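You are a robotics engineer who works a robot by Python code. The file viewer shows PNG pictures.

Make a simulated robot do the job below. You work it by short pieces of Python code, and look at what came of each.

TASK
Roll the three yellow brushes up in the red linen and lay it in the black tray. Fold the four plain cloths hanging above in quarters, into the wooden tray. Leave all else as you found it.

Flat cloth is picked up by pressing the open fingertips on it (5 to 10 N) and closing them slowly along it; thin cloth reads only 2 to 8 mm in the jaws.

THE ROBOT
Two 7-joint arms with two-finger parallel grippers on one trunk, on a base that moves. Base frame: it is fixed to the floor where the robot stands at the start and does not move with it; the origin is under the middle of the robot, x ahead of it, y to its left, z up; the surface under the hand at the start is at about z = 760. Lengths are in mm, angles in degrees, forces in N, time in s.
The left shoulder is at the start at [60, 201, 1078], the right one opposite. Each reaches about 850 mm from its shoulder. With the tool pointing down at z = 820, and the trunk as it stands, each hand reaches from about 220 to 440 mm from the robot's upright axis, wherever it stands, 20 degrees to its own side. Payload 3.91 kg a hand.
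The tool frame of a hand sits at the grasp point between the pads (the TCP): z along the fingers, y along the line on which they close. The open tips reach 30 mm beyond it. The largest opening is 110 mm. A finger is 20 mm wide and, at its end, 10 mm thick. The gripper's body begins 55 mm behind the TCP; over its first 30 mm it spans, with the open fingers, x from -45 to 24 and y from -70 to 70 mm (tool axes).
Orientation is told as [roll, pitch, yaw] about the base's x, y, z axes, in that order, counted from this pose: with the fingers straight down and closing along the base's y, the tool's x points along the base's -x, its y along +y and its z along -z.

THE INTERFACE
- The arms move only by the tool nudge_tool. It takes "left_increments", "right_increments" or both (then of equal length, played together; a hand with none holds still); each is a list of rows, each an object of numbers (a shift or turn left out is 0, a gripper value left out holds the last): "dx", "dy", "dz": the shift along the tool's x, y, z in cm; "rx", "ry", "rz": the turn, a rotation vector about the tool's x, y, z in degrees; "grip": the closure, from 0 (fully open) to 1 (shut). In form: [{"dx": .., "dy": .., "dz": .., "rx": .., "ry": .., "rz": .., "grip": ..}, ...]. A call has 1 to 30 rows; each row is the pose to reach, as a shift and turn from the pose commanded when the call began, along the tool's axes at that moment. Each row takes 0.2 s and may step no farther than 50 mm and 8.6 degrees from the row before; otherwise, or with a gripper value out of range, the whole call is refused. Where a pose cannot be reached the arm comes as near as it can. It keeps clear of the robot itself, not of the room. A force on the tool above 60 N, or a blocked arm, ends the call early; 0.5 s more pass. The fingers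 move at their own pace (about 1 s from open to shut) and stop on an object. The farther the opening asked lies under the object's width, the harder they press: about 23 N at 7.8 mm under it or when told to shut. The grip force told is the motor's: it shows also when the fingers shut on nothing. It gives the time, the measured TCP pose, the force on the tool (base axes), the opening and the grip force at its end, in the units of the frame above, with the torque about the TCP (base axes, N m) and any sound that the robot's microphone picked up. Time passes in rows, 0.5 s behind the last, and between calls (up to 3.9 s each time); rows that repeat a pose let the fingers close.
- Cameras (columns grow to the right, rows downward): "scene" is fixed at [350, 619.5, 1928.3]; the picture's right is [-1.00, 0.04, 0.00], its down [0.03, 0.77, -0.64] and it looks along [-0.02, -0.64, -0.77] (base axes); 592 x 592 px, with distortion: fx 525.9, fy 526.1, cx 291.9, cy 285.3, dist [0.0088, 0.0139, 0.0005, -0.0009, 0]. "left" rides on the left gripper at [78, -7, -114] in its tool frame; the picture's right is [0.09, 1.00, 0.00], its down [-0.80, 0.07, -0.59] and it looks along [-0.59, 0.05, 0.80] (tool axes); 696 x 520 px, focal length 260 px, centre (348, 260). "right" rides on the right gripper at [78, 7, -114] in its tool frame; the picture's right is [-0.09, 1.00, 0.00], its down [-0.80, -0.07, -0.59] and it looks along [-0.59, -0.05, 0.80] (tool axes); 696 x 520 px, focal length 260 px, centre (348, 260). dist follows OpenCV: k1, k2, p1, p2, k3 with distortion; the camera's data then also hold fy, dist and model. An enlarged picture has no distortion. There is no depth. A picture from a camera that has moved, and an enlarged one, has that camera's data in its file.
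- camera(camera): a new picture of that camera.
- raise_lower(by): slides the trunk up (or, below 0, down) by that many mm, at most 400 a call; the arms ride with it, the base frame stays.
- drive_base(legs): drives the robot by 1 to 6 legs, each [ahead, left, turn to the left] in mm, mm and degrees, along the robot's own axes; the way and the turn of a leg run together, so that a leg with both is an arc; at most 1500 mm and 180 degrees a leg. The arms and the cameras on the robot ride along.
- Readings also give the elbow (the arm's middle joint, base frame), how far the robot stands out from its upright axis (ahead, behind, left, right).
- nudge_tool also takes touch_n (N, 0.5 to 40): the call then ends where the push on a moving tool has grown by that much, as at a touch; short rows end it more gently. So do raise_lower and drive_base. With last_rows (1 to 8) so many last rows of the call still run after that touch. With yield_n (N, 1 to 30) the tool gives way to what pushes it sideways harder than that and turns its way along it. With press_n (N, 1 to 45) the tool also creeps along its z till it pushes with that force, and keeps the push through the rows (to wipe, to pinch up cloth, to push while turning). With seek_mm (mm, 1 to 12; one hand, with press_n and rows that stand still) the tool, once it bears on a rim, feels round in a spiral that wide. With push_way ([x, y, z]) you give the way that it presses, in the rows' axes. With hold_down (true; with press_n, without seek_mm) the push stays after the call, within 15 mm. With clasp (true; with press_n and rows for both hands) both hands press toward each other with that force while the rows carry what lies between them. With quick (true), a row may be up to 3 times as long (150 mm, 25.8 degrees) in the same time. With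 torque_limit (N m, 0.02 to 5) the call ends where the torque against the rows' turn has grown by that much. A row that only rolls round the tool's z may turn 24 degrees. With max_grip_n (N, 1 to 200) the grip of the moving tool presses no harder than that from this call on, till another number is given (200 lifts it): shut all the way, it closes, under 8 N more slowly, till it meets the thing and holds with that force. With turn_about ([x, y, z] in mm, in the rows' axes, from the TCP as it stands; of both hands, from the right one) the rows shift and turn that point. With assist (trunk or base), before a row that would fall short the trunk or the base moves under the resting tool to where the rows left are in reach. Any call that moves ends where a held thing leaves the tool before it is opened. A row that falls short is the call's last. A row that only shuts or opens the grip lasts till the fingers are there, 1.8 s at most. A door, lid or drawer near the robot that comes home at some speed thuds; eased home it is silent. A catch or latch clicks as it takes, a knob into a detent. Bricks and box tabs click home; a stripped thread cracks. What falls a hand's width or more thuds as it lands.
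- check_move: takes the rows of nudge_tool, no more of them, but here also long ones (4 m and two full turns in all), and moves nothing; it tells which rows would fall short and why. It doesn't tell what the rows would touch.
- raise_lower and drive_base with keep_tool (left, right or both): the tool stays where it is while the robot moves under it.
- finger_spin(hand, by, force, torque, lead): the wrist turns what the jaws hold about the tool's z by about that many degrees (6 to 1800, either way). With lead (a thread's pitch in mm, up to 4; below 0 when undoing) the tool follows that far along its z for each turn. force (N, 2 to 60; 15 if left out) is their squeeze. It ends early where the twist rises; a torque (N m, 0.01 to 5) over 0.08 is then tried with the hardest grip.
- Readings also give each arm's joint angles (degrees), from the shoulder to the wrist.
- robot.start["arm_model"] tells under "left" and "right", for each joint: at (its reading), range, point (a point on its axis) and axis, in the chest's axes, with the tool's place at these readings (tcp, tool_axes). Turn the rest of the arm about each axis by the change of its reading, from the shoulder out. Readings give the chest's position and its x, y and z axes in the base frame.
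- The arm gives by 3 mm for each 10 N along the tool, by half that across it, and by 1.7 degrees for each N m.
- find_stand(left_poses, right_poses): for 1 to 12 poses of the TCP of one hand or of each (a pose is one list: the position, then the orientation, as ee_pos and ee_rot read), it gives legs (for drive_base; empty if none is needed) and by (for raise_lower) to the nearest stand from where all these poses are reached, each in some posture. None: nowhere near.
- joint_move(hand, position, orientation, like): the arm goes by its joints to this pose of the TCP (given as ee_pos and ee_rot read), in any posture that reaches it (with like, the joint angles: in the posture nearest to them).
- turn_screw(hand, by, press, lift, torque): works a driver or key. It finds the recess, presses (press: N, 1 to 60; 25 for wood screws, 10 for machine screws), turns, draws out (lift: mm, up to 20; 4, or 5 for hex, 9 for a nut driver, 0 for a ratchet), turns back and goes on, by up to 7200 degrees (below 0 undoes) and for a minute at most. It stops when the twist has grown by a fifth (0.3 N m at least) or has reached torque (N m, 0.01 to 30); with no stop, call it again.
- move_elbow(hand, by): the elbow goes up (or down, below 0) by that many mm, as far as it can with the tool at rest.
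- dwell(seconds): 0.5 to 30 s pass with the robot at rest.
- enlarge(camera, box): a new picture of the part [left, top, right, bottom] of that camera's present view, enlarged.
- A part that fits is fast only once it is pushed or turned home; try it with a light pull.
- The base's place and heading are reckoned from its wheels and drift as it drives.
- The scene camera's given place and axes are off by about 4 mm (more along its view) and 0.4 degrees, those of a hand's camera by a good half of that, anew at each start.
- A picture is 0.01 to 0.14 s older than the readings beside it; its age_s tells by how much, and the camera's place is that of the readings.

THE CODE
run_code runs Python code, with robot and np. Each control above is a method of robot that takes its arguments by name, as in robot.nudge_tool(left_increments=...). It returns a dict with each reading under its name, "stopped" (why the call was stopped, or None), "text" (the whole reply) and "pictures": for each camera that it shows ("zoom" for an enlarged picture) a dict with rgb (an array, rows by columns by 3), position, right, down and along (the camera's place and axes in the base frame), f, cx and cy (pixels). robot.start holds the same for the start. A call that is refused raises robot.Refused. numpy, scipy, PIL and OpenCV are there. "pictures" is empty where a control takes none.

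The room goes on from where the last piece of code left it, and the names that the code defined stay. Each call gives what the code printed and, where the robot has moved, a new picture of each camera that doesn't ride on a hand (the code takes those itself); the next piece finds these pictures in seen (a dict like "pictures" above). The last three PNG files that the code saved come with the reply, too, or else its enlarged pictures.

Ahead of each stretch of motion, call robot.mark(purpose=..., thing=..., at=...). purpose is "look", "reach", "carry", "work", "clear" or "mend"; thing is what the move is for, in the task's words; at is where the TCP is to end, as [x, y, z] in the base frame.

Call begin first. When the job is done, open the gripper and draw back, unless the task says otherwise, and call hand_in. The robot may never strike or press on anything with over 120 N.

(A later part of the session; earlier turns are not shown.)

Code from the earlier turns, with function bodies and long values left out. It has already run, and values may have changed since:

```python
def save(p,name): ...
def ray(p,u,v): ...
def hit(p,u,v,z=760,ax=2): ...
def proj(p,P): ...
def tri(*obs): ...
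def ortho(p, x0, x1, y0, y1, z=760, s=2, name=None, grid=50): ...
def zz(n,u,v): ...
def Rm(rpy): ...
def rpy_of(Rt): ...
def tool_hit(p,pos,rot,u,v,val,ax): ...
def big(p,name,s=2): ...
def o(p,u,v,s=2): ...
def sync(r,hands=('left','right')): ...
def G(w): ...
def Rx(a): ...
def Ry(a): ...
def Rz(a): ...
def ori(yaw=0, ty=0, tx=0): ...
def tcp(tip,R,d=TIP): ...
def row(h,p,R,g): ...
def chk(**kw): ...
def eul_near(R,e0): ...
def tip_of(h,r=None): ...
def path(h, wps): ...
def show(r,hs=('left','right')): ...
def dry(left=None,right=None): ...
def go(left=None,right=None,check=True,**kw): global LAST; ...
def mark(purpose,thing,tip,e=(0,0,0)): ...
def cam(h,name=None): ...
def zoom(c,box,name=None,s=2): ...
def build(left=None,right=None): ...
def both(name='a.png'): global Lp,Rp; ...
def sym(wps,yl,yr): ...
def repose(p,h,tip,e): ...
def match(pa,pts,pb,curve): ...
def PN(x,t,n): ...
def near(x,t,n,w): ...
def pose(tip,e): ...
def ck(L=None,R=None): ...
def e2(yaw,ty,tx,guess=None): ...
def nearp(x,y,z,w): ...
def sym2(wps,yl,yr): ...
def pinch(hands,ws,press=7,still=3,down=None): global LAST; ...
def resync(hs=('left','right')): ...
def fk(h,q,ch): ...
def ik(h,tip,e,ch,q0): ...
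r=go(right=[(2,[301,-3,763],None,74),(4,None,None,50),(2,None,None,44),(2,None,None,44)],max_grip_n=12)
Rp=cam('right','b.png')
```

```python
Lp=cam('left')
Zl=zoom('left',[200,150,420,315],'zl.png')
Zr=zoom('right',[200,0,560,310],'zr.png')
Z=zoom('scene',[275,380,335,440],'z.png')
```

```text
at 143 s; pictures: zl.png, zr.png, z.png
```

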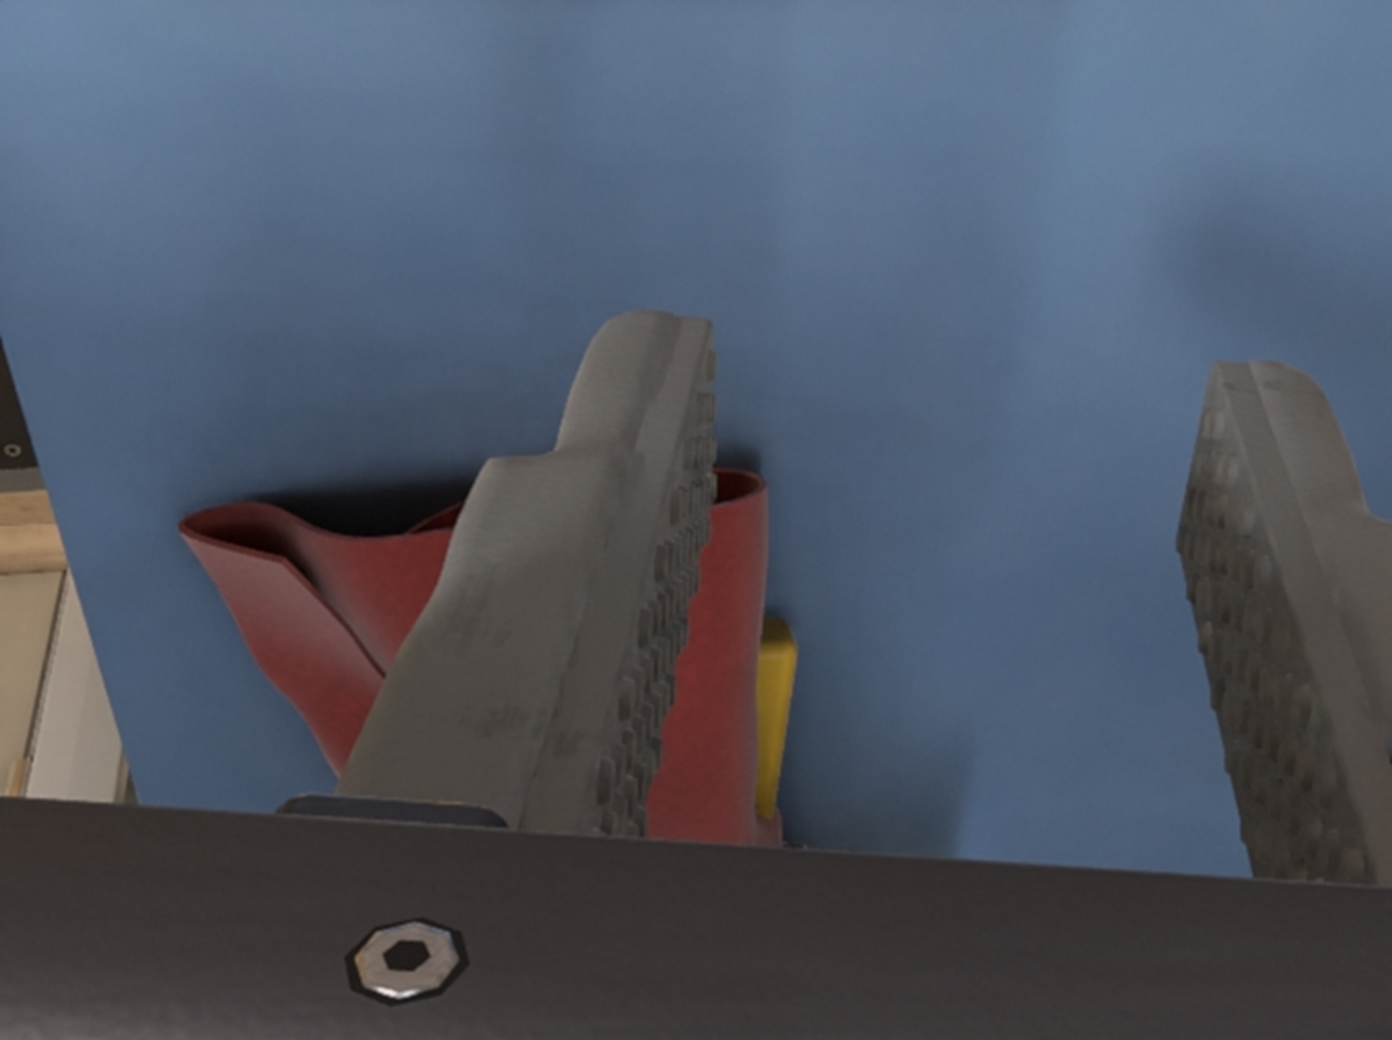

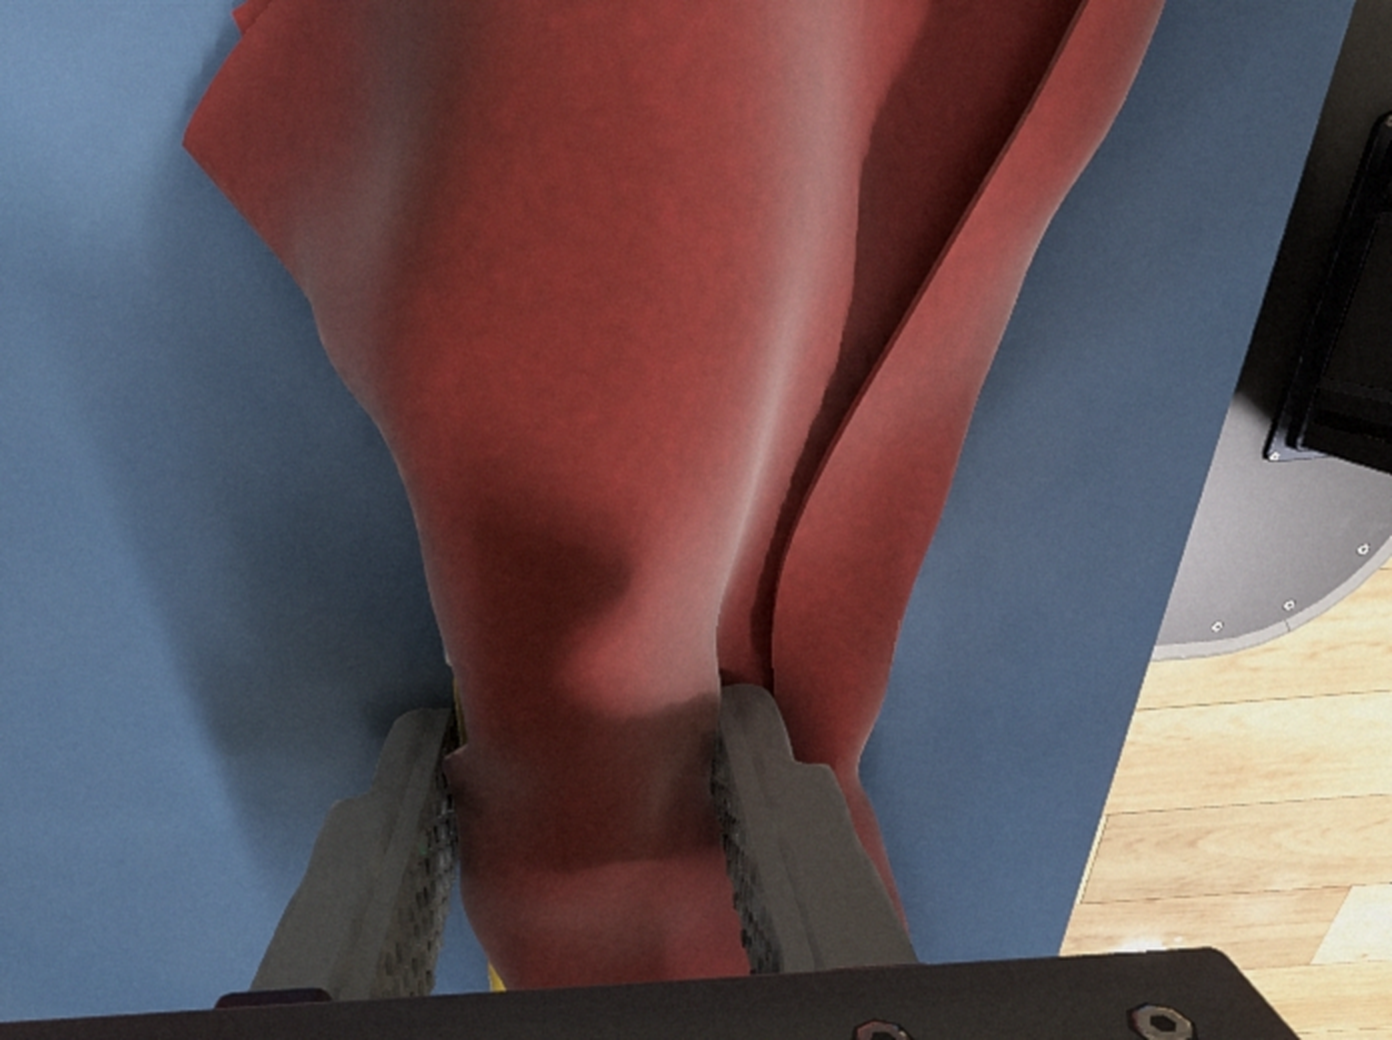

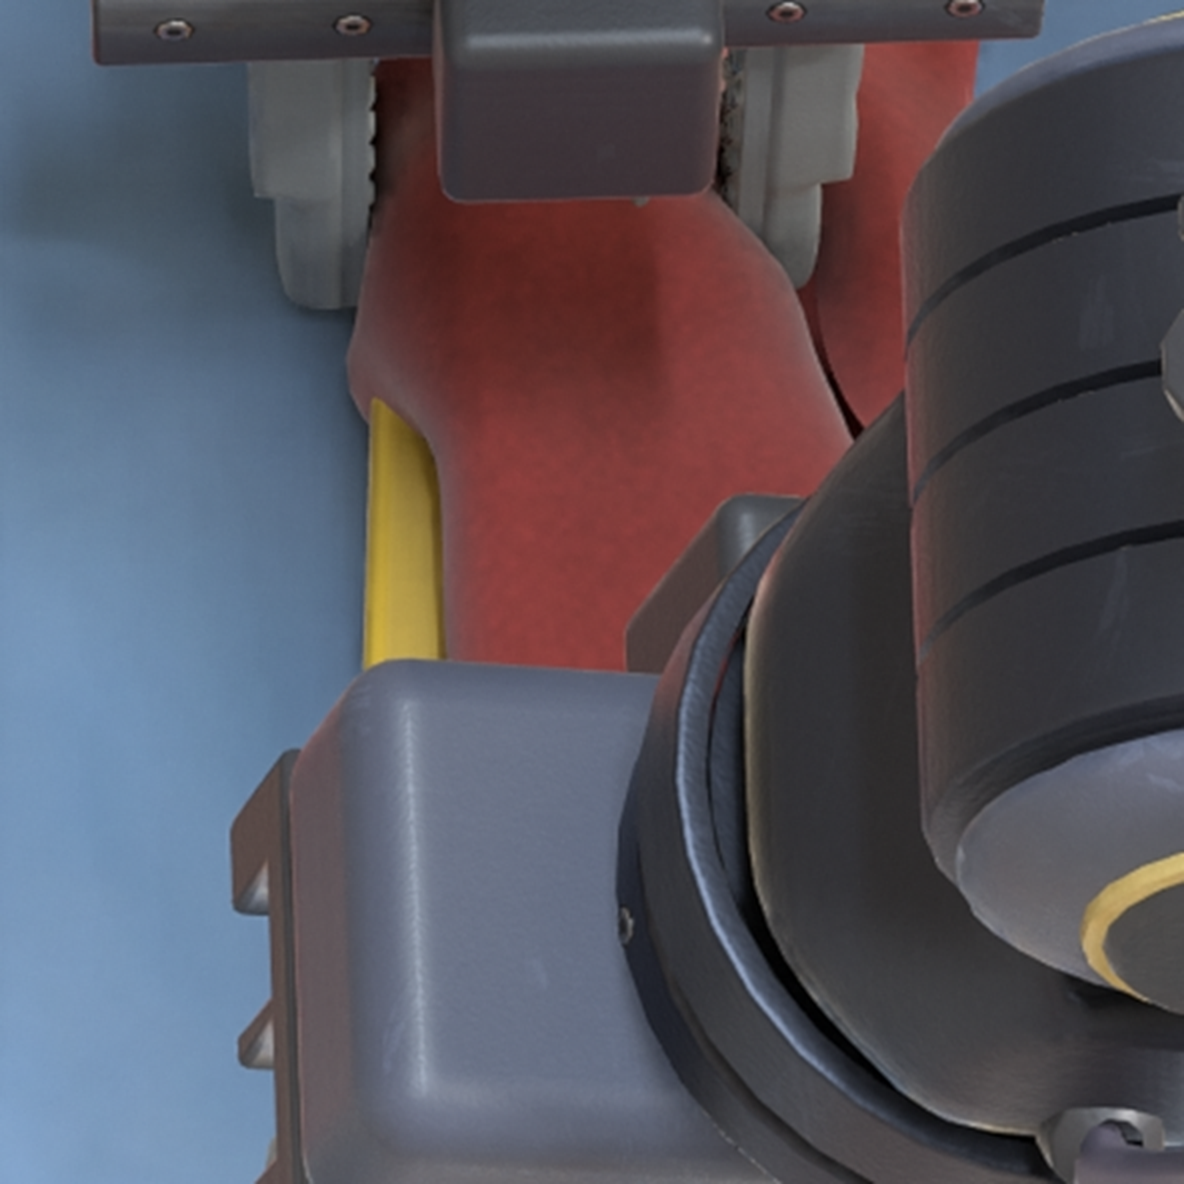

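```python
resync(('right',))
mark('mend','red linen roll',[300,-40,870],(90,0,0))
r=go(right=[(2,None,None,62),(1,None,None,64),(2,[300,-4,800],None,64),(4,[300,-60,870],None,64)],left=[(3,None,None,None),(6,[300,230,870],(-90,-5,-20),None)],max_grip_n=200)
both('a.png')
Z=zoom('scene',[260,320,390,450],'z.png')
Zr=zoom('right',[150,0,550,300],'zr.png')
```

```text
left: tip [299.4 230.1 870.9] eul [-90.1  -5.2 -20.1] F [0.2 0.2 0.4] w 44.5 gf 0.2 elb [ 125.   335.  1363.1] q [  13   22   -7  126   10   28 -119]
right: tip [299.  -59.9 870.6] eul [89.9  0.2  0. ] F [-0.3  0.  -0.3] w 62.6 gf 0.1 elb [ 158. -144. 1372.] q [-45  41 -23 119  -6  32 -59]
t 146.1 stopped: None chest z 1078.3
  >> ["left joints allow a turn about the tool's z of: [120.0, -340.0]", "right joints allow a turn about the tool's z of: [290.0, -160.0]", 'stops so far: 1']
at 146 s; pictures: scene, a.png, z.png, zr.png
```

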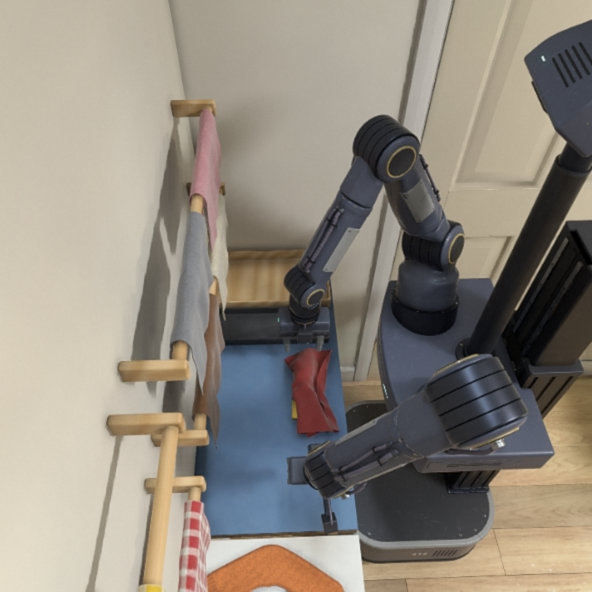

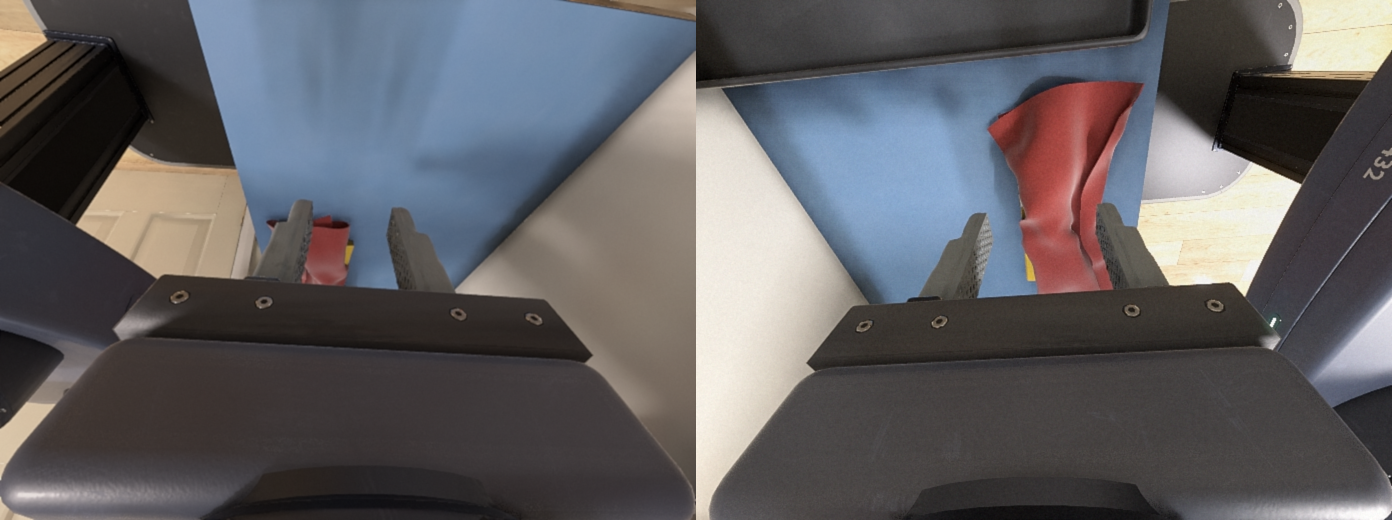

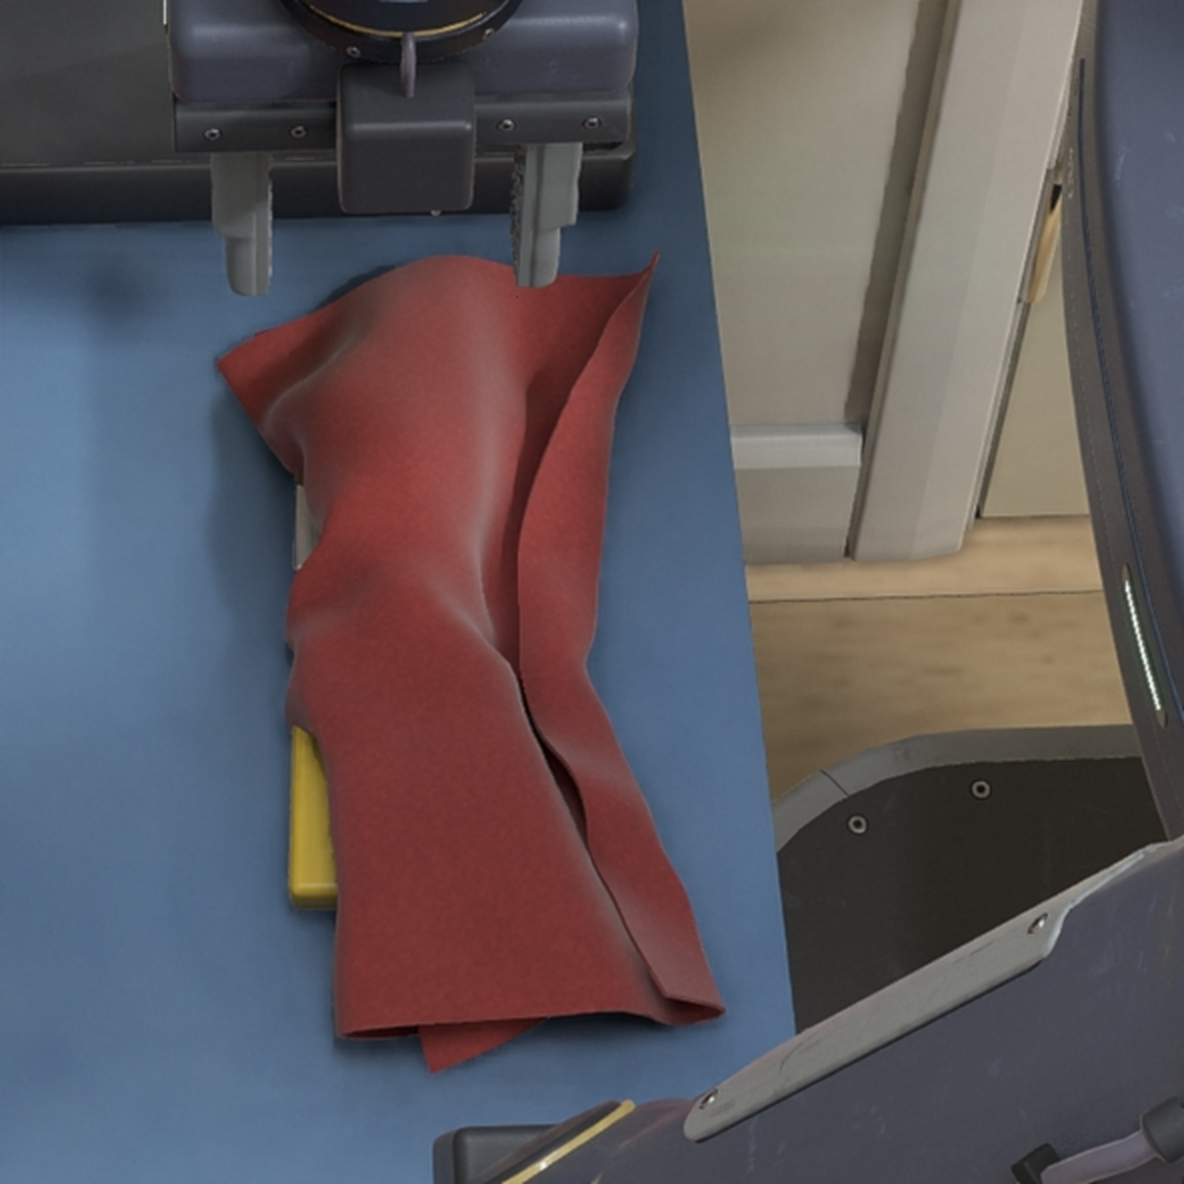

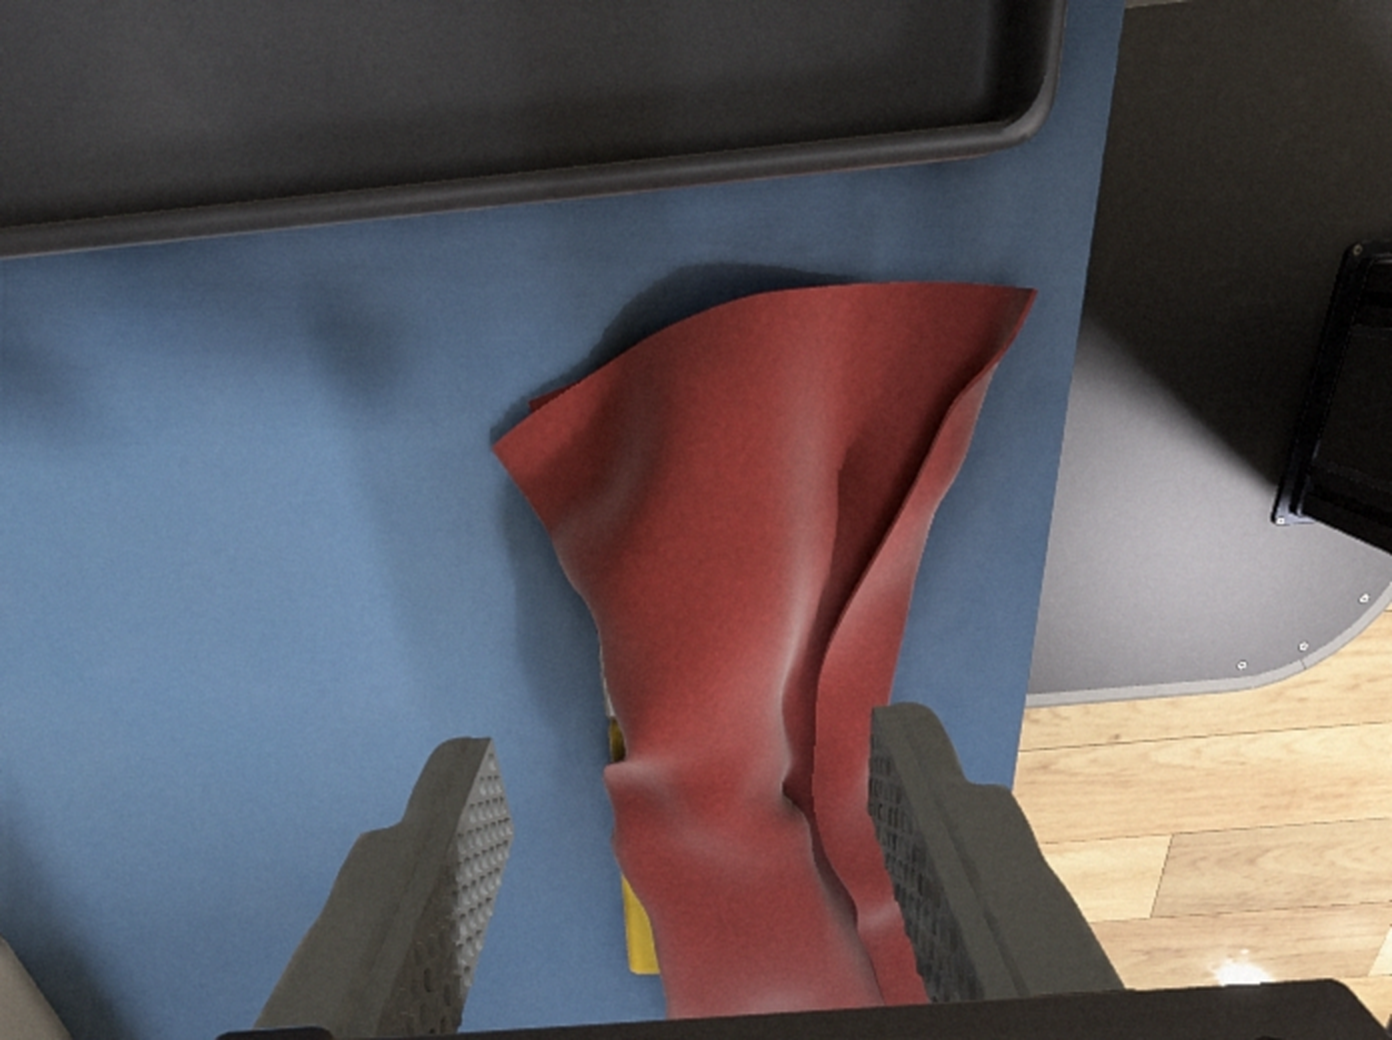

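```python
ortho(Z,190,380,-150,150,z=775,s=3.5,name='o.png',grid=25)
Zl=zoom('left',[255,205,375,295],'zl.png')
Zr=zoom('right',[280,170,440,290],'zr.png')
for u,v in [(290,885),(335,885),(292,905),(300,730),(297,487),(297,568)]:
    print((u,v),hit(*o(Z,u,v),z=773),hit(*o(Z,u,v),z=760))
```

```text
(290, 885) [329.4  64.9 773. ] [329.1  58.7 760. ]
(335, 885) [317.7  65.4 773. ] [317.3  59.1 760. ]
(292, 905) [329.1  70.5 773. ] [328.8  64.3 760. ]
(300, 730) [325.1  20.8 773. ] [324.8  14.  760. ]
(297, 487) [323.1 -52.8 773. ] [322.8 -60.4 760. ]
(297, 568) [324.  -27.7 773. ] [323.7 -35.  760. ]
at 146 s; pictures: o.png, zl.png, zr.png
```

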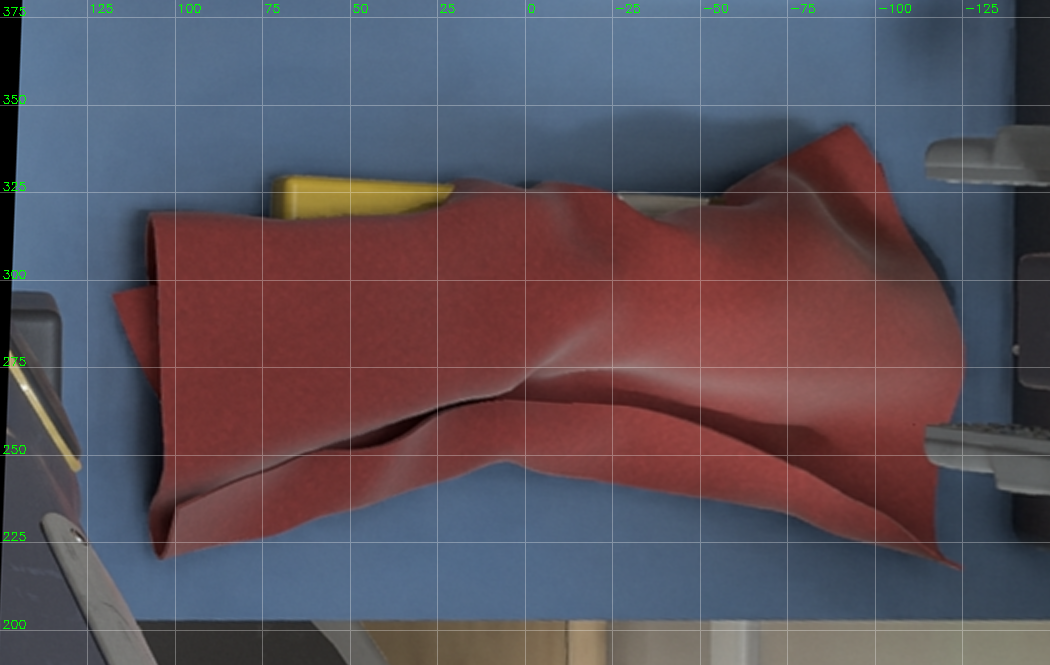

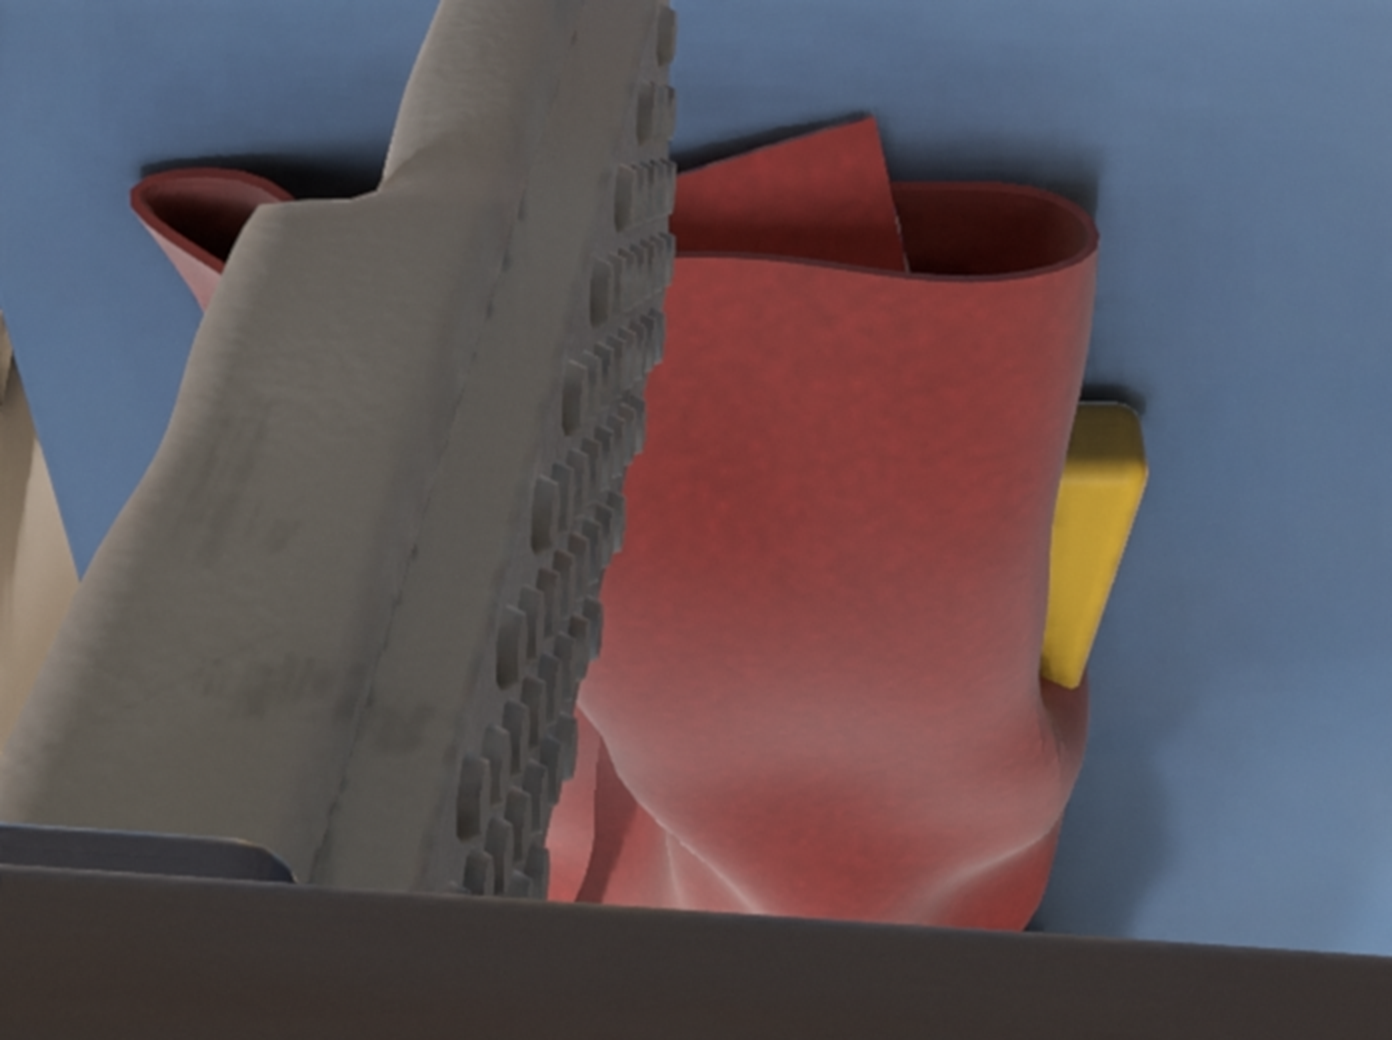

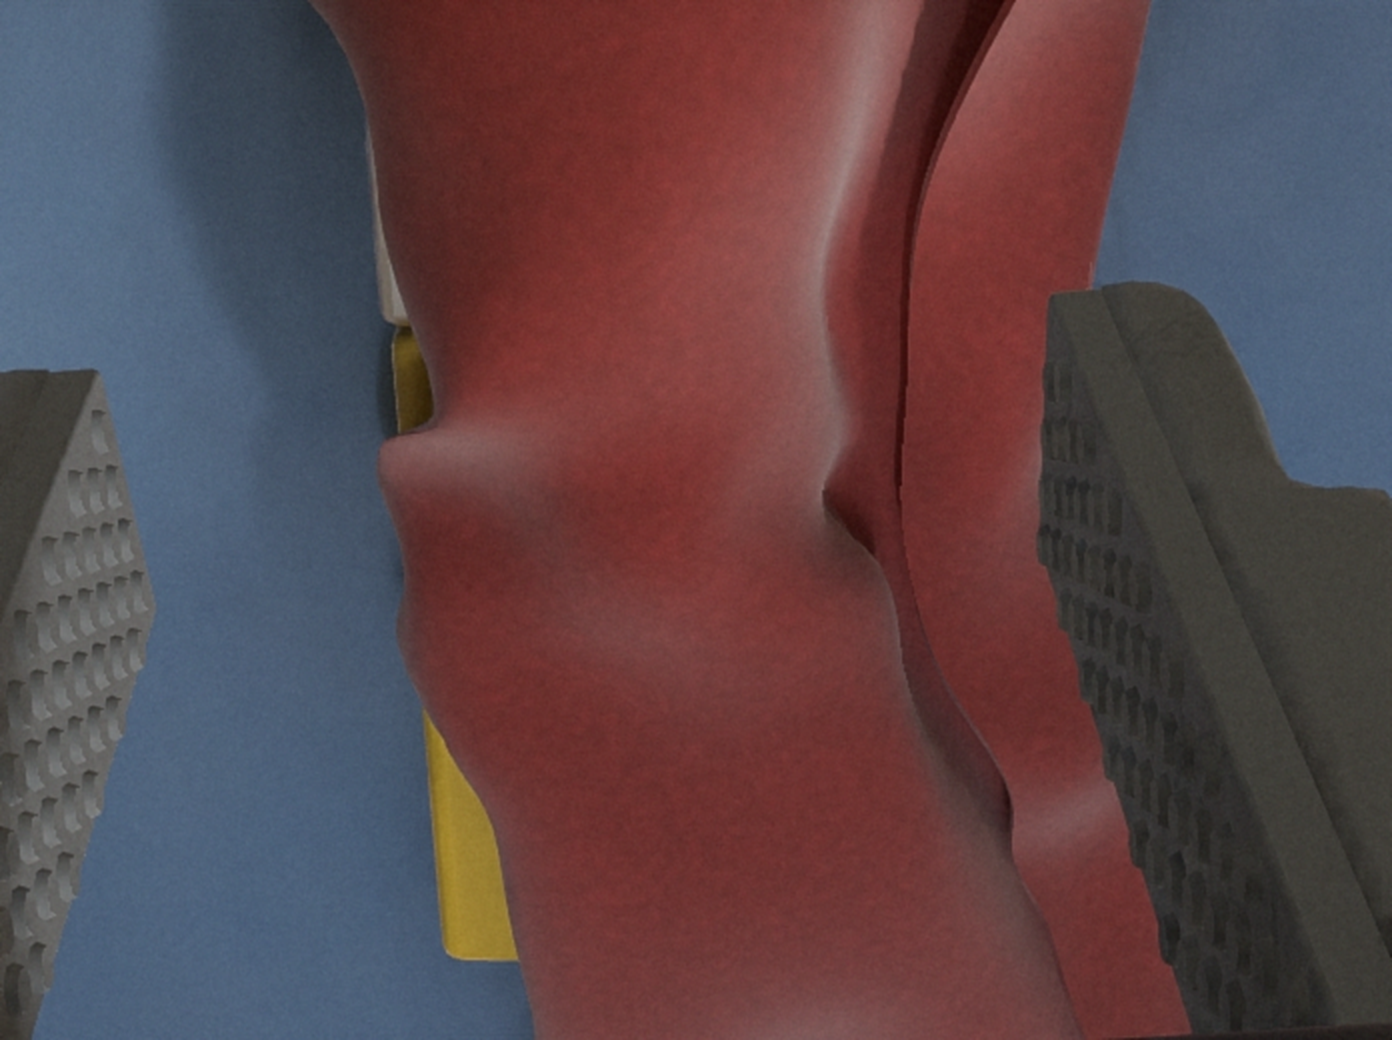

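```python
print('flap corner',tri(o(Zl,873,117),o(Z,432,1072)))
print('handle top far corner',tri(o(Zl,1143,472),o(Z,291,889)))
print('handle top far corner R',tri(o(Zl,1143,472),o(Zr,447,955)))
print('fold tip at end',tri(o(Zl,1097,238),o(Z,336,1032)))
print('hem end',tri(o(Zl,133,190),o(Z,724,1012)))
for u,v in [(380,455),(400,630),(825,490),(878,560),(903,660),(1010,800)]: print((u,v),hit(*o(Zr,u,v),z=775))
Z2=zoom('scene',[280,370,325,415],'z2.png')
```

```text
flap corner (array([295.8, 108.2, 751.9]), [1.5, 1.5])
handle top far corner (array([330.5,  63.2, 765.8]), [1.5, 1.5])
handle top far corner R (array([331.3,  70. , 770.4]), [0.6, 0.6])
fold tip at end (array([320.4, 101.4, 762.4]), [1.6, 1.6])
hem end (array([217.8,  95.6, 754.4]), [0.2, 0.2])
(380, 455) [329.  -12.2 775. ]
(400, 630) [330.1  12.4 775. ]
(825, 490) [276.5  -2.6 775. ]
(878, 560) [270.3   7.7 775. ]
(903, 660) [267.4  22.7 775. ]
(1010, 800) [253.5  46.3 775. ]
at 146 s; pictures: z2.png
```

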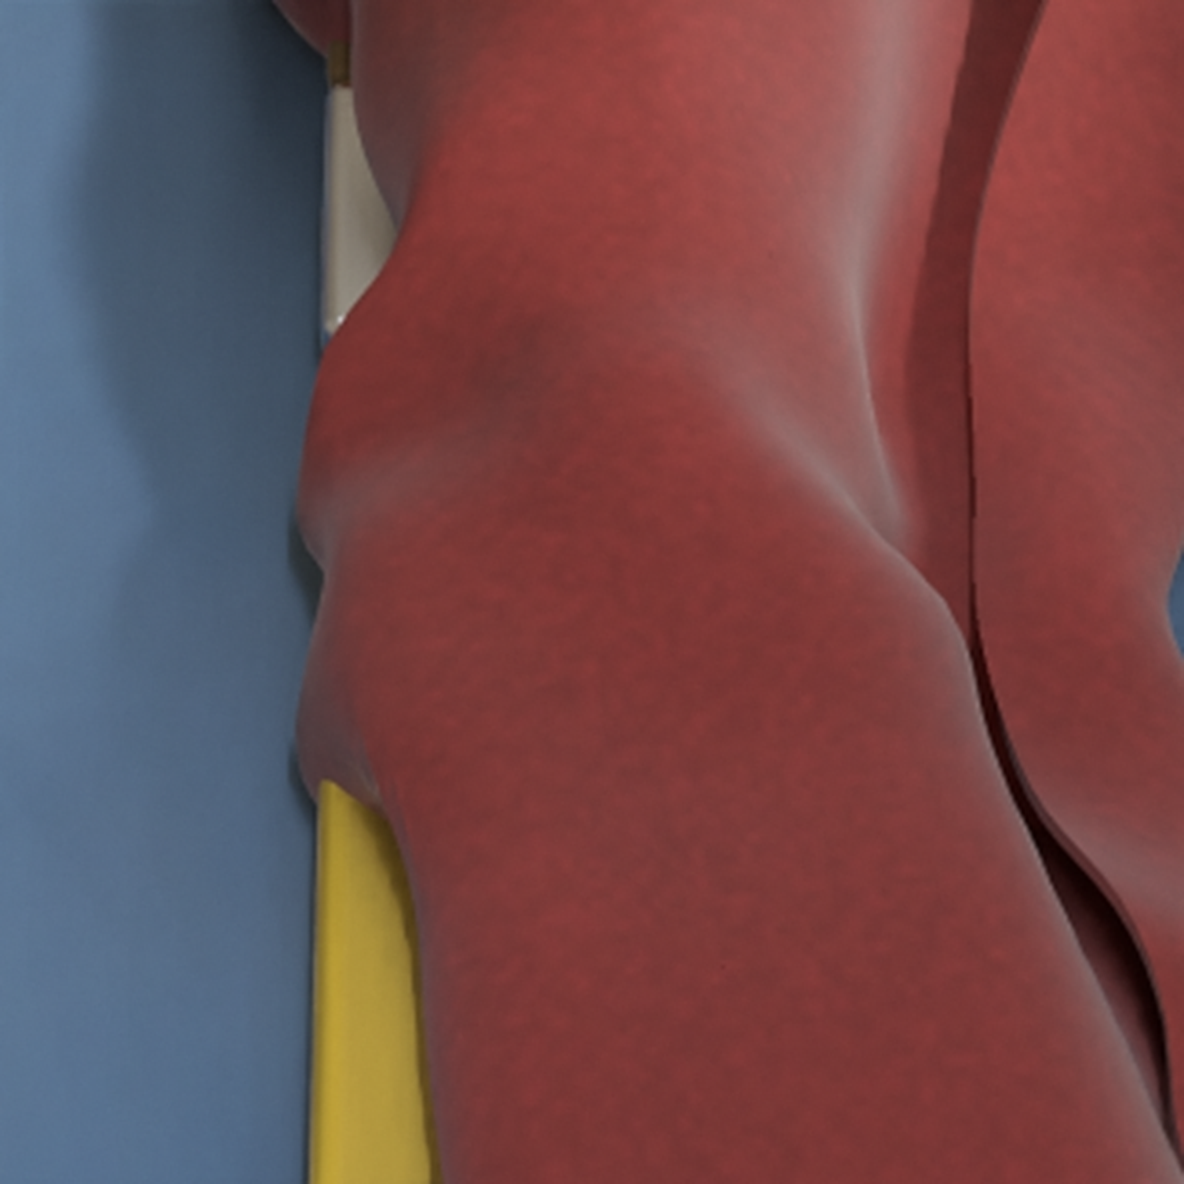

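```python
mark('mend','yellow brush',[323.5,67,764],(-90,0,-10))
r=go(left=[(5,[347,100,800],(-90,0,-10),26),(3,[347,88,764],None,None),(3,[323,87,764],None,None)])
both('a.png')
Zl=zoom('left',[260,120,440,255],'zl.png')
```

```text
left: tip [322.3  87.  765.4] eul [-89.8  -0.2 -10.1] F [ 0.4 -0.1  0.2] w 25.5 gf 0.1 elb [ 259.  187. 1298.] q [-19  53 -14 118   5  11 -85]
t 148.6 stopped: None chest z 1078.3
  >> ["left joints allow a turn about the tool's z of: [150.0, -300.0]", 'stops so far: 1']
at 149 s; pictures: scene, a.png, zl.png
```

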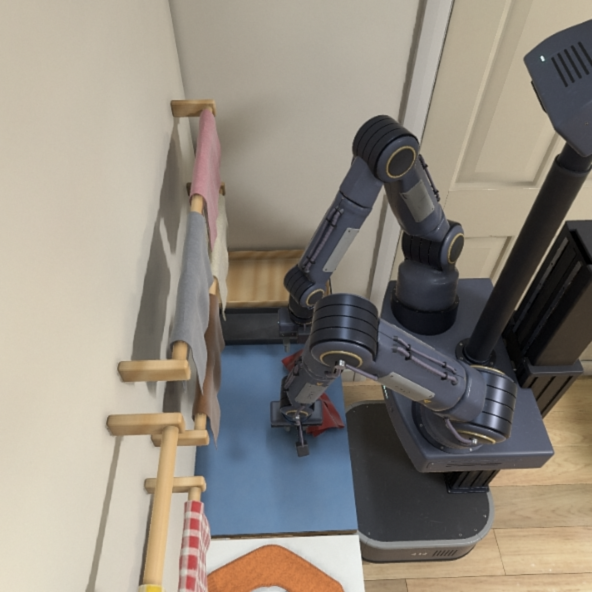

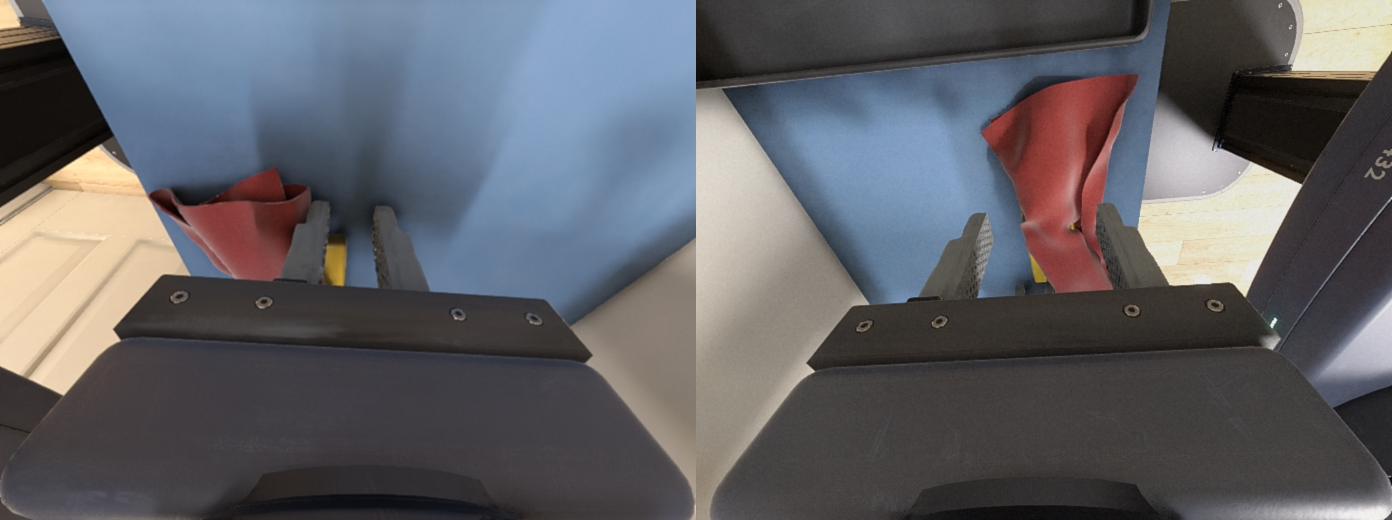

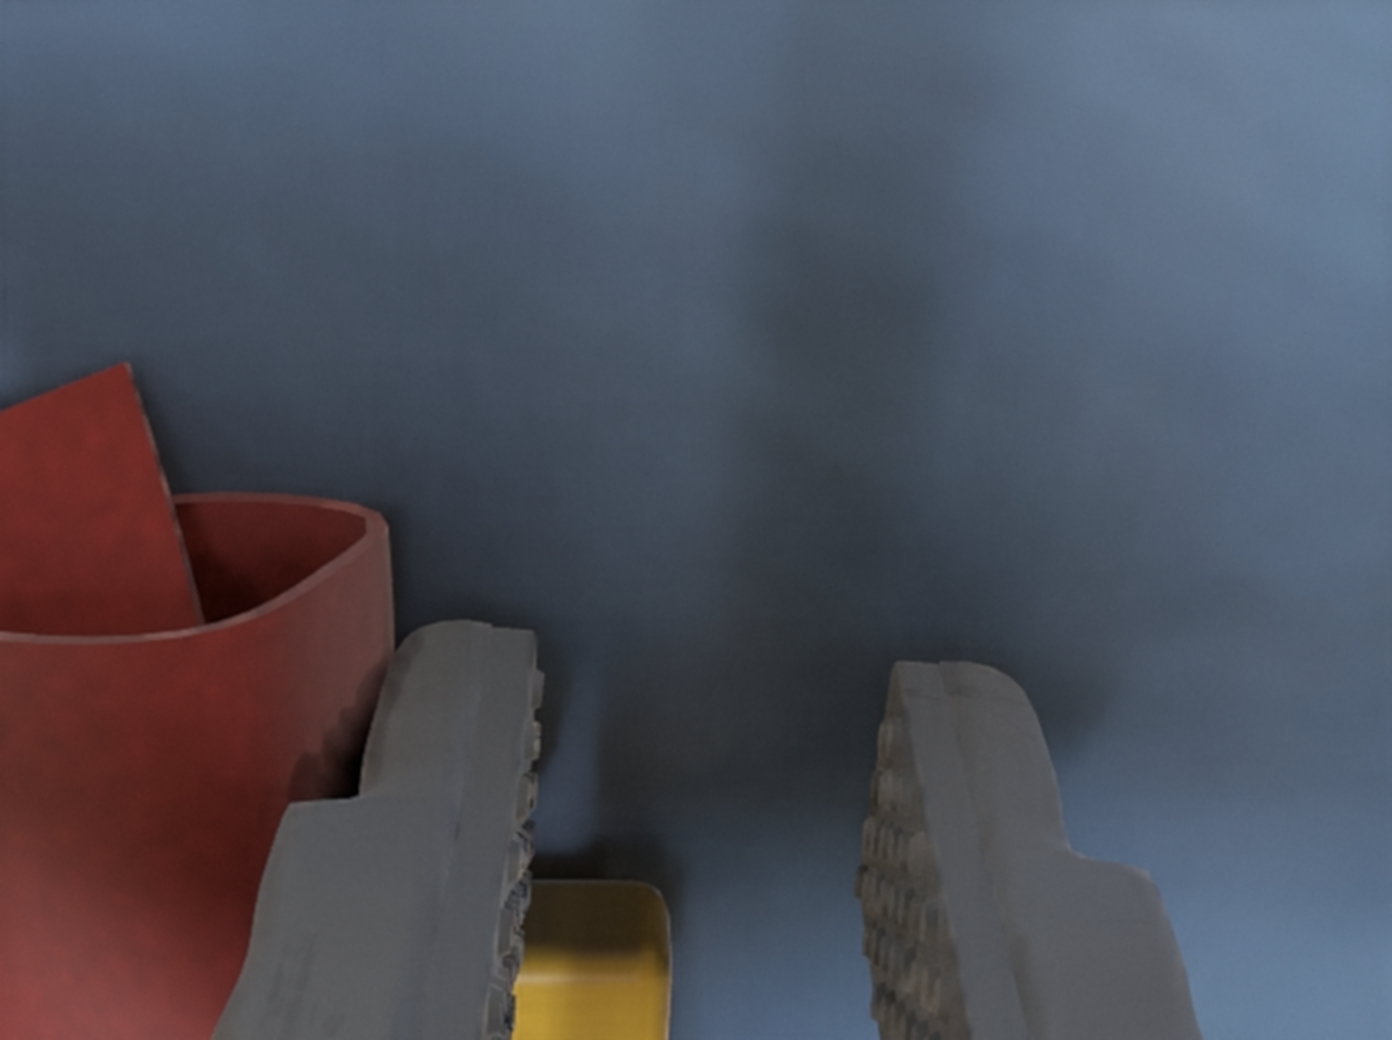

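```python
Zr=zoom('right',[280,170,440,290],'zr.png')
for u,v in [(668,980),(668,885),(520,980)]: print(hit(*o(Zl,u,v),z=772.5),hit(*o(Zl,u,v),z=760))
Zl2=zoom('left',[140,140,400,335],'zl.png')
```

```text
[322.7  72.8 772.5] [323.5  60.9 760. ]
[321.8  83.2 772.5] [322.5  72.4 760. ]
[310.4  71.6 772.5] [309.9  59.5 760. ]
at 149 s; pictures: zr.png, zl.png
```

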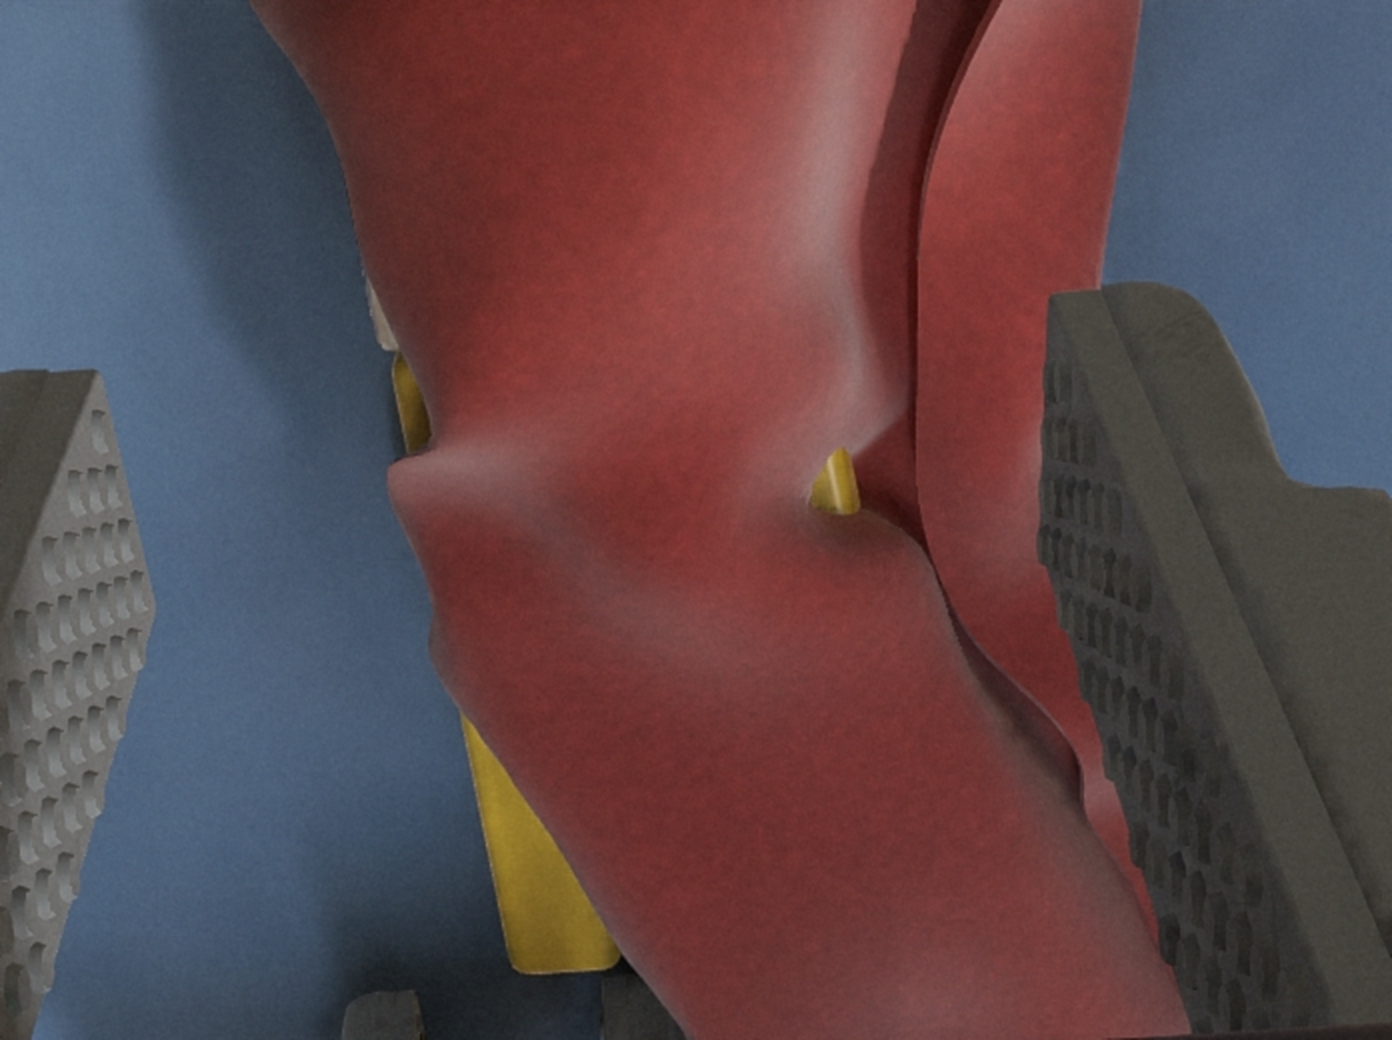

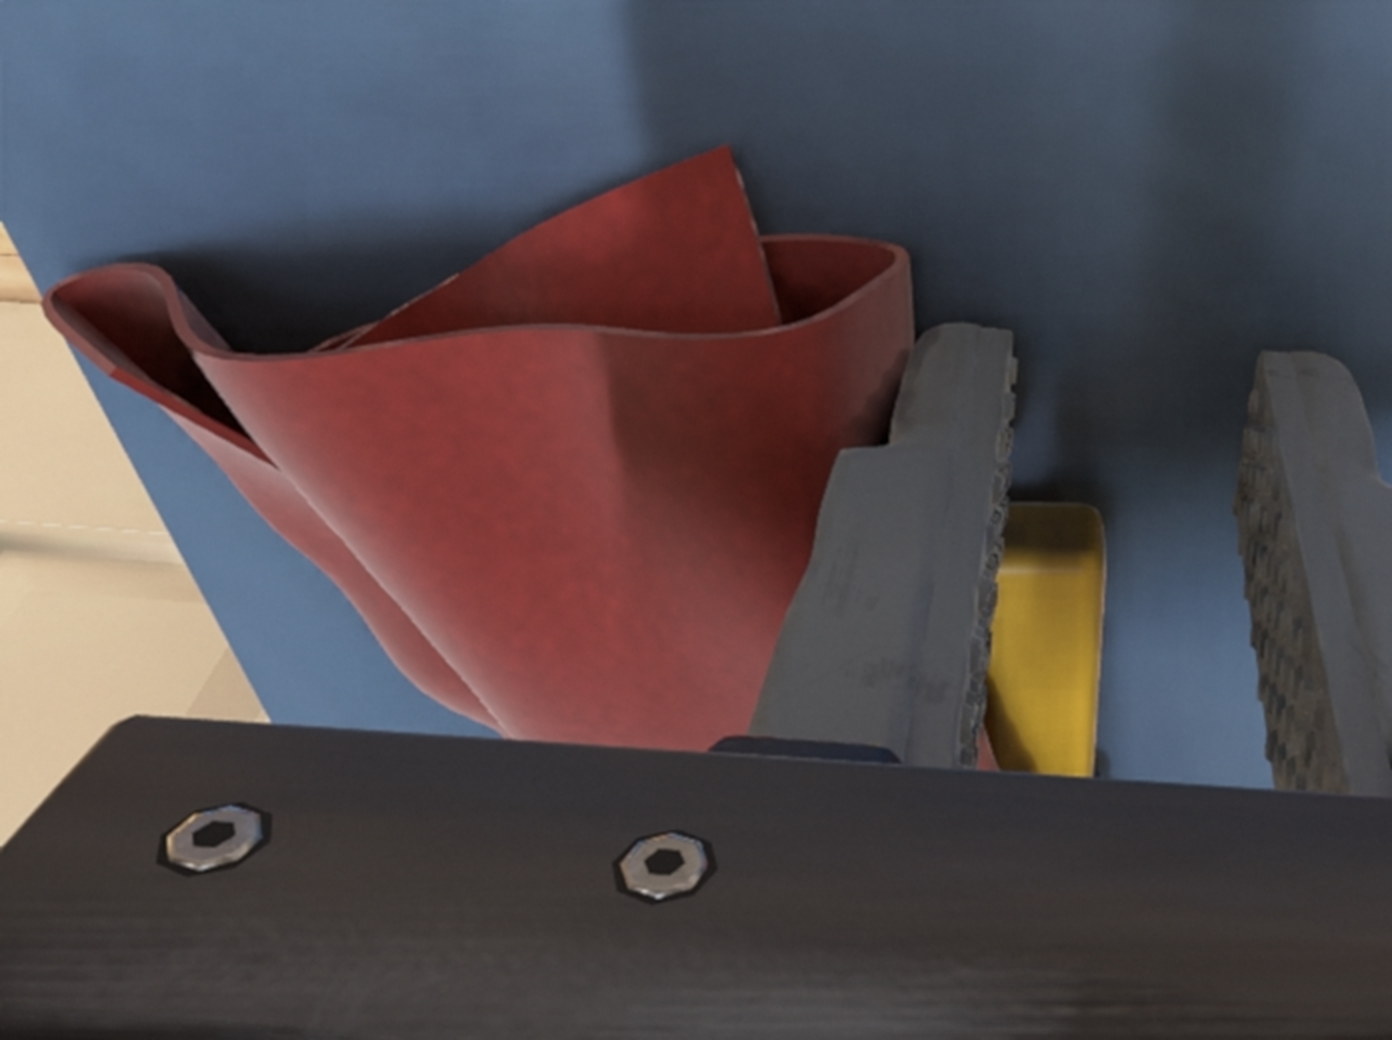

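```python
r=go(left=[(3,[312,86,764],None,30)])
Zl=zoom('left',[260,150,440,285],'zl.png')
Zr=zoom('right',[280,170,440,290],'zr.png')
```

```text
left: tip [311.3  85.4 765.1] eul [-89.8  -0.  -10.1] F [0.4 0.2 0.2] w 30.6 gf 0.0 elb [ 257.  185. 1299.] q [-19  53 -14 120   6  10 -84]
t 150.0 stopped: None chest z 1078.3
  >> ["left joints allow a turn about the tool's z of: [160.0, -320.0]", 'stops so far: 1']
at 151 s; pictures: scene, zl.png, zr.png
```

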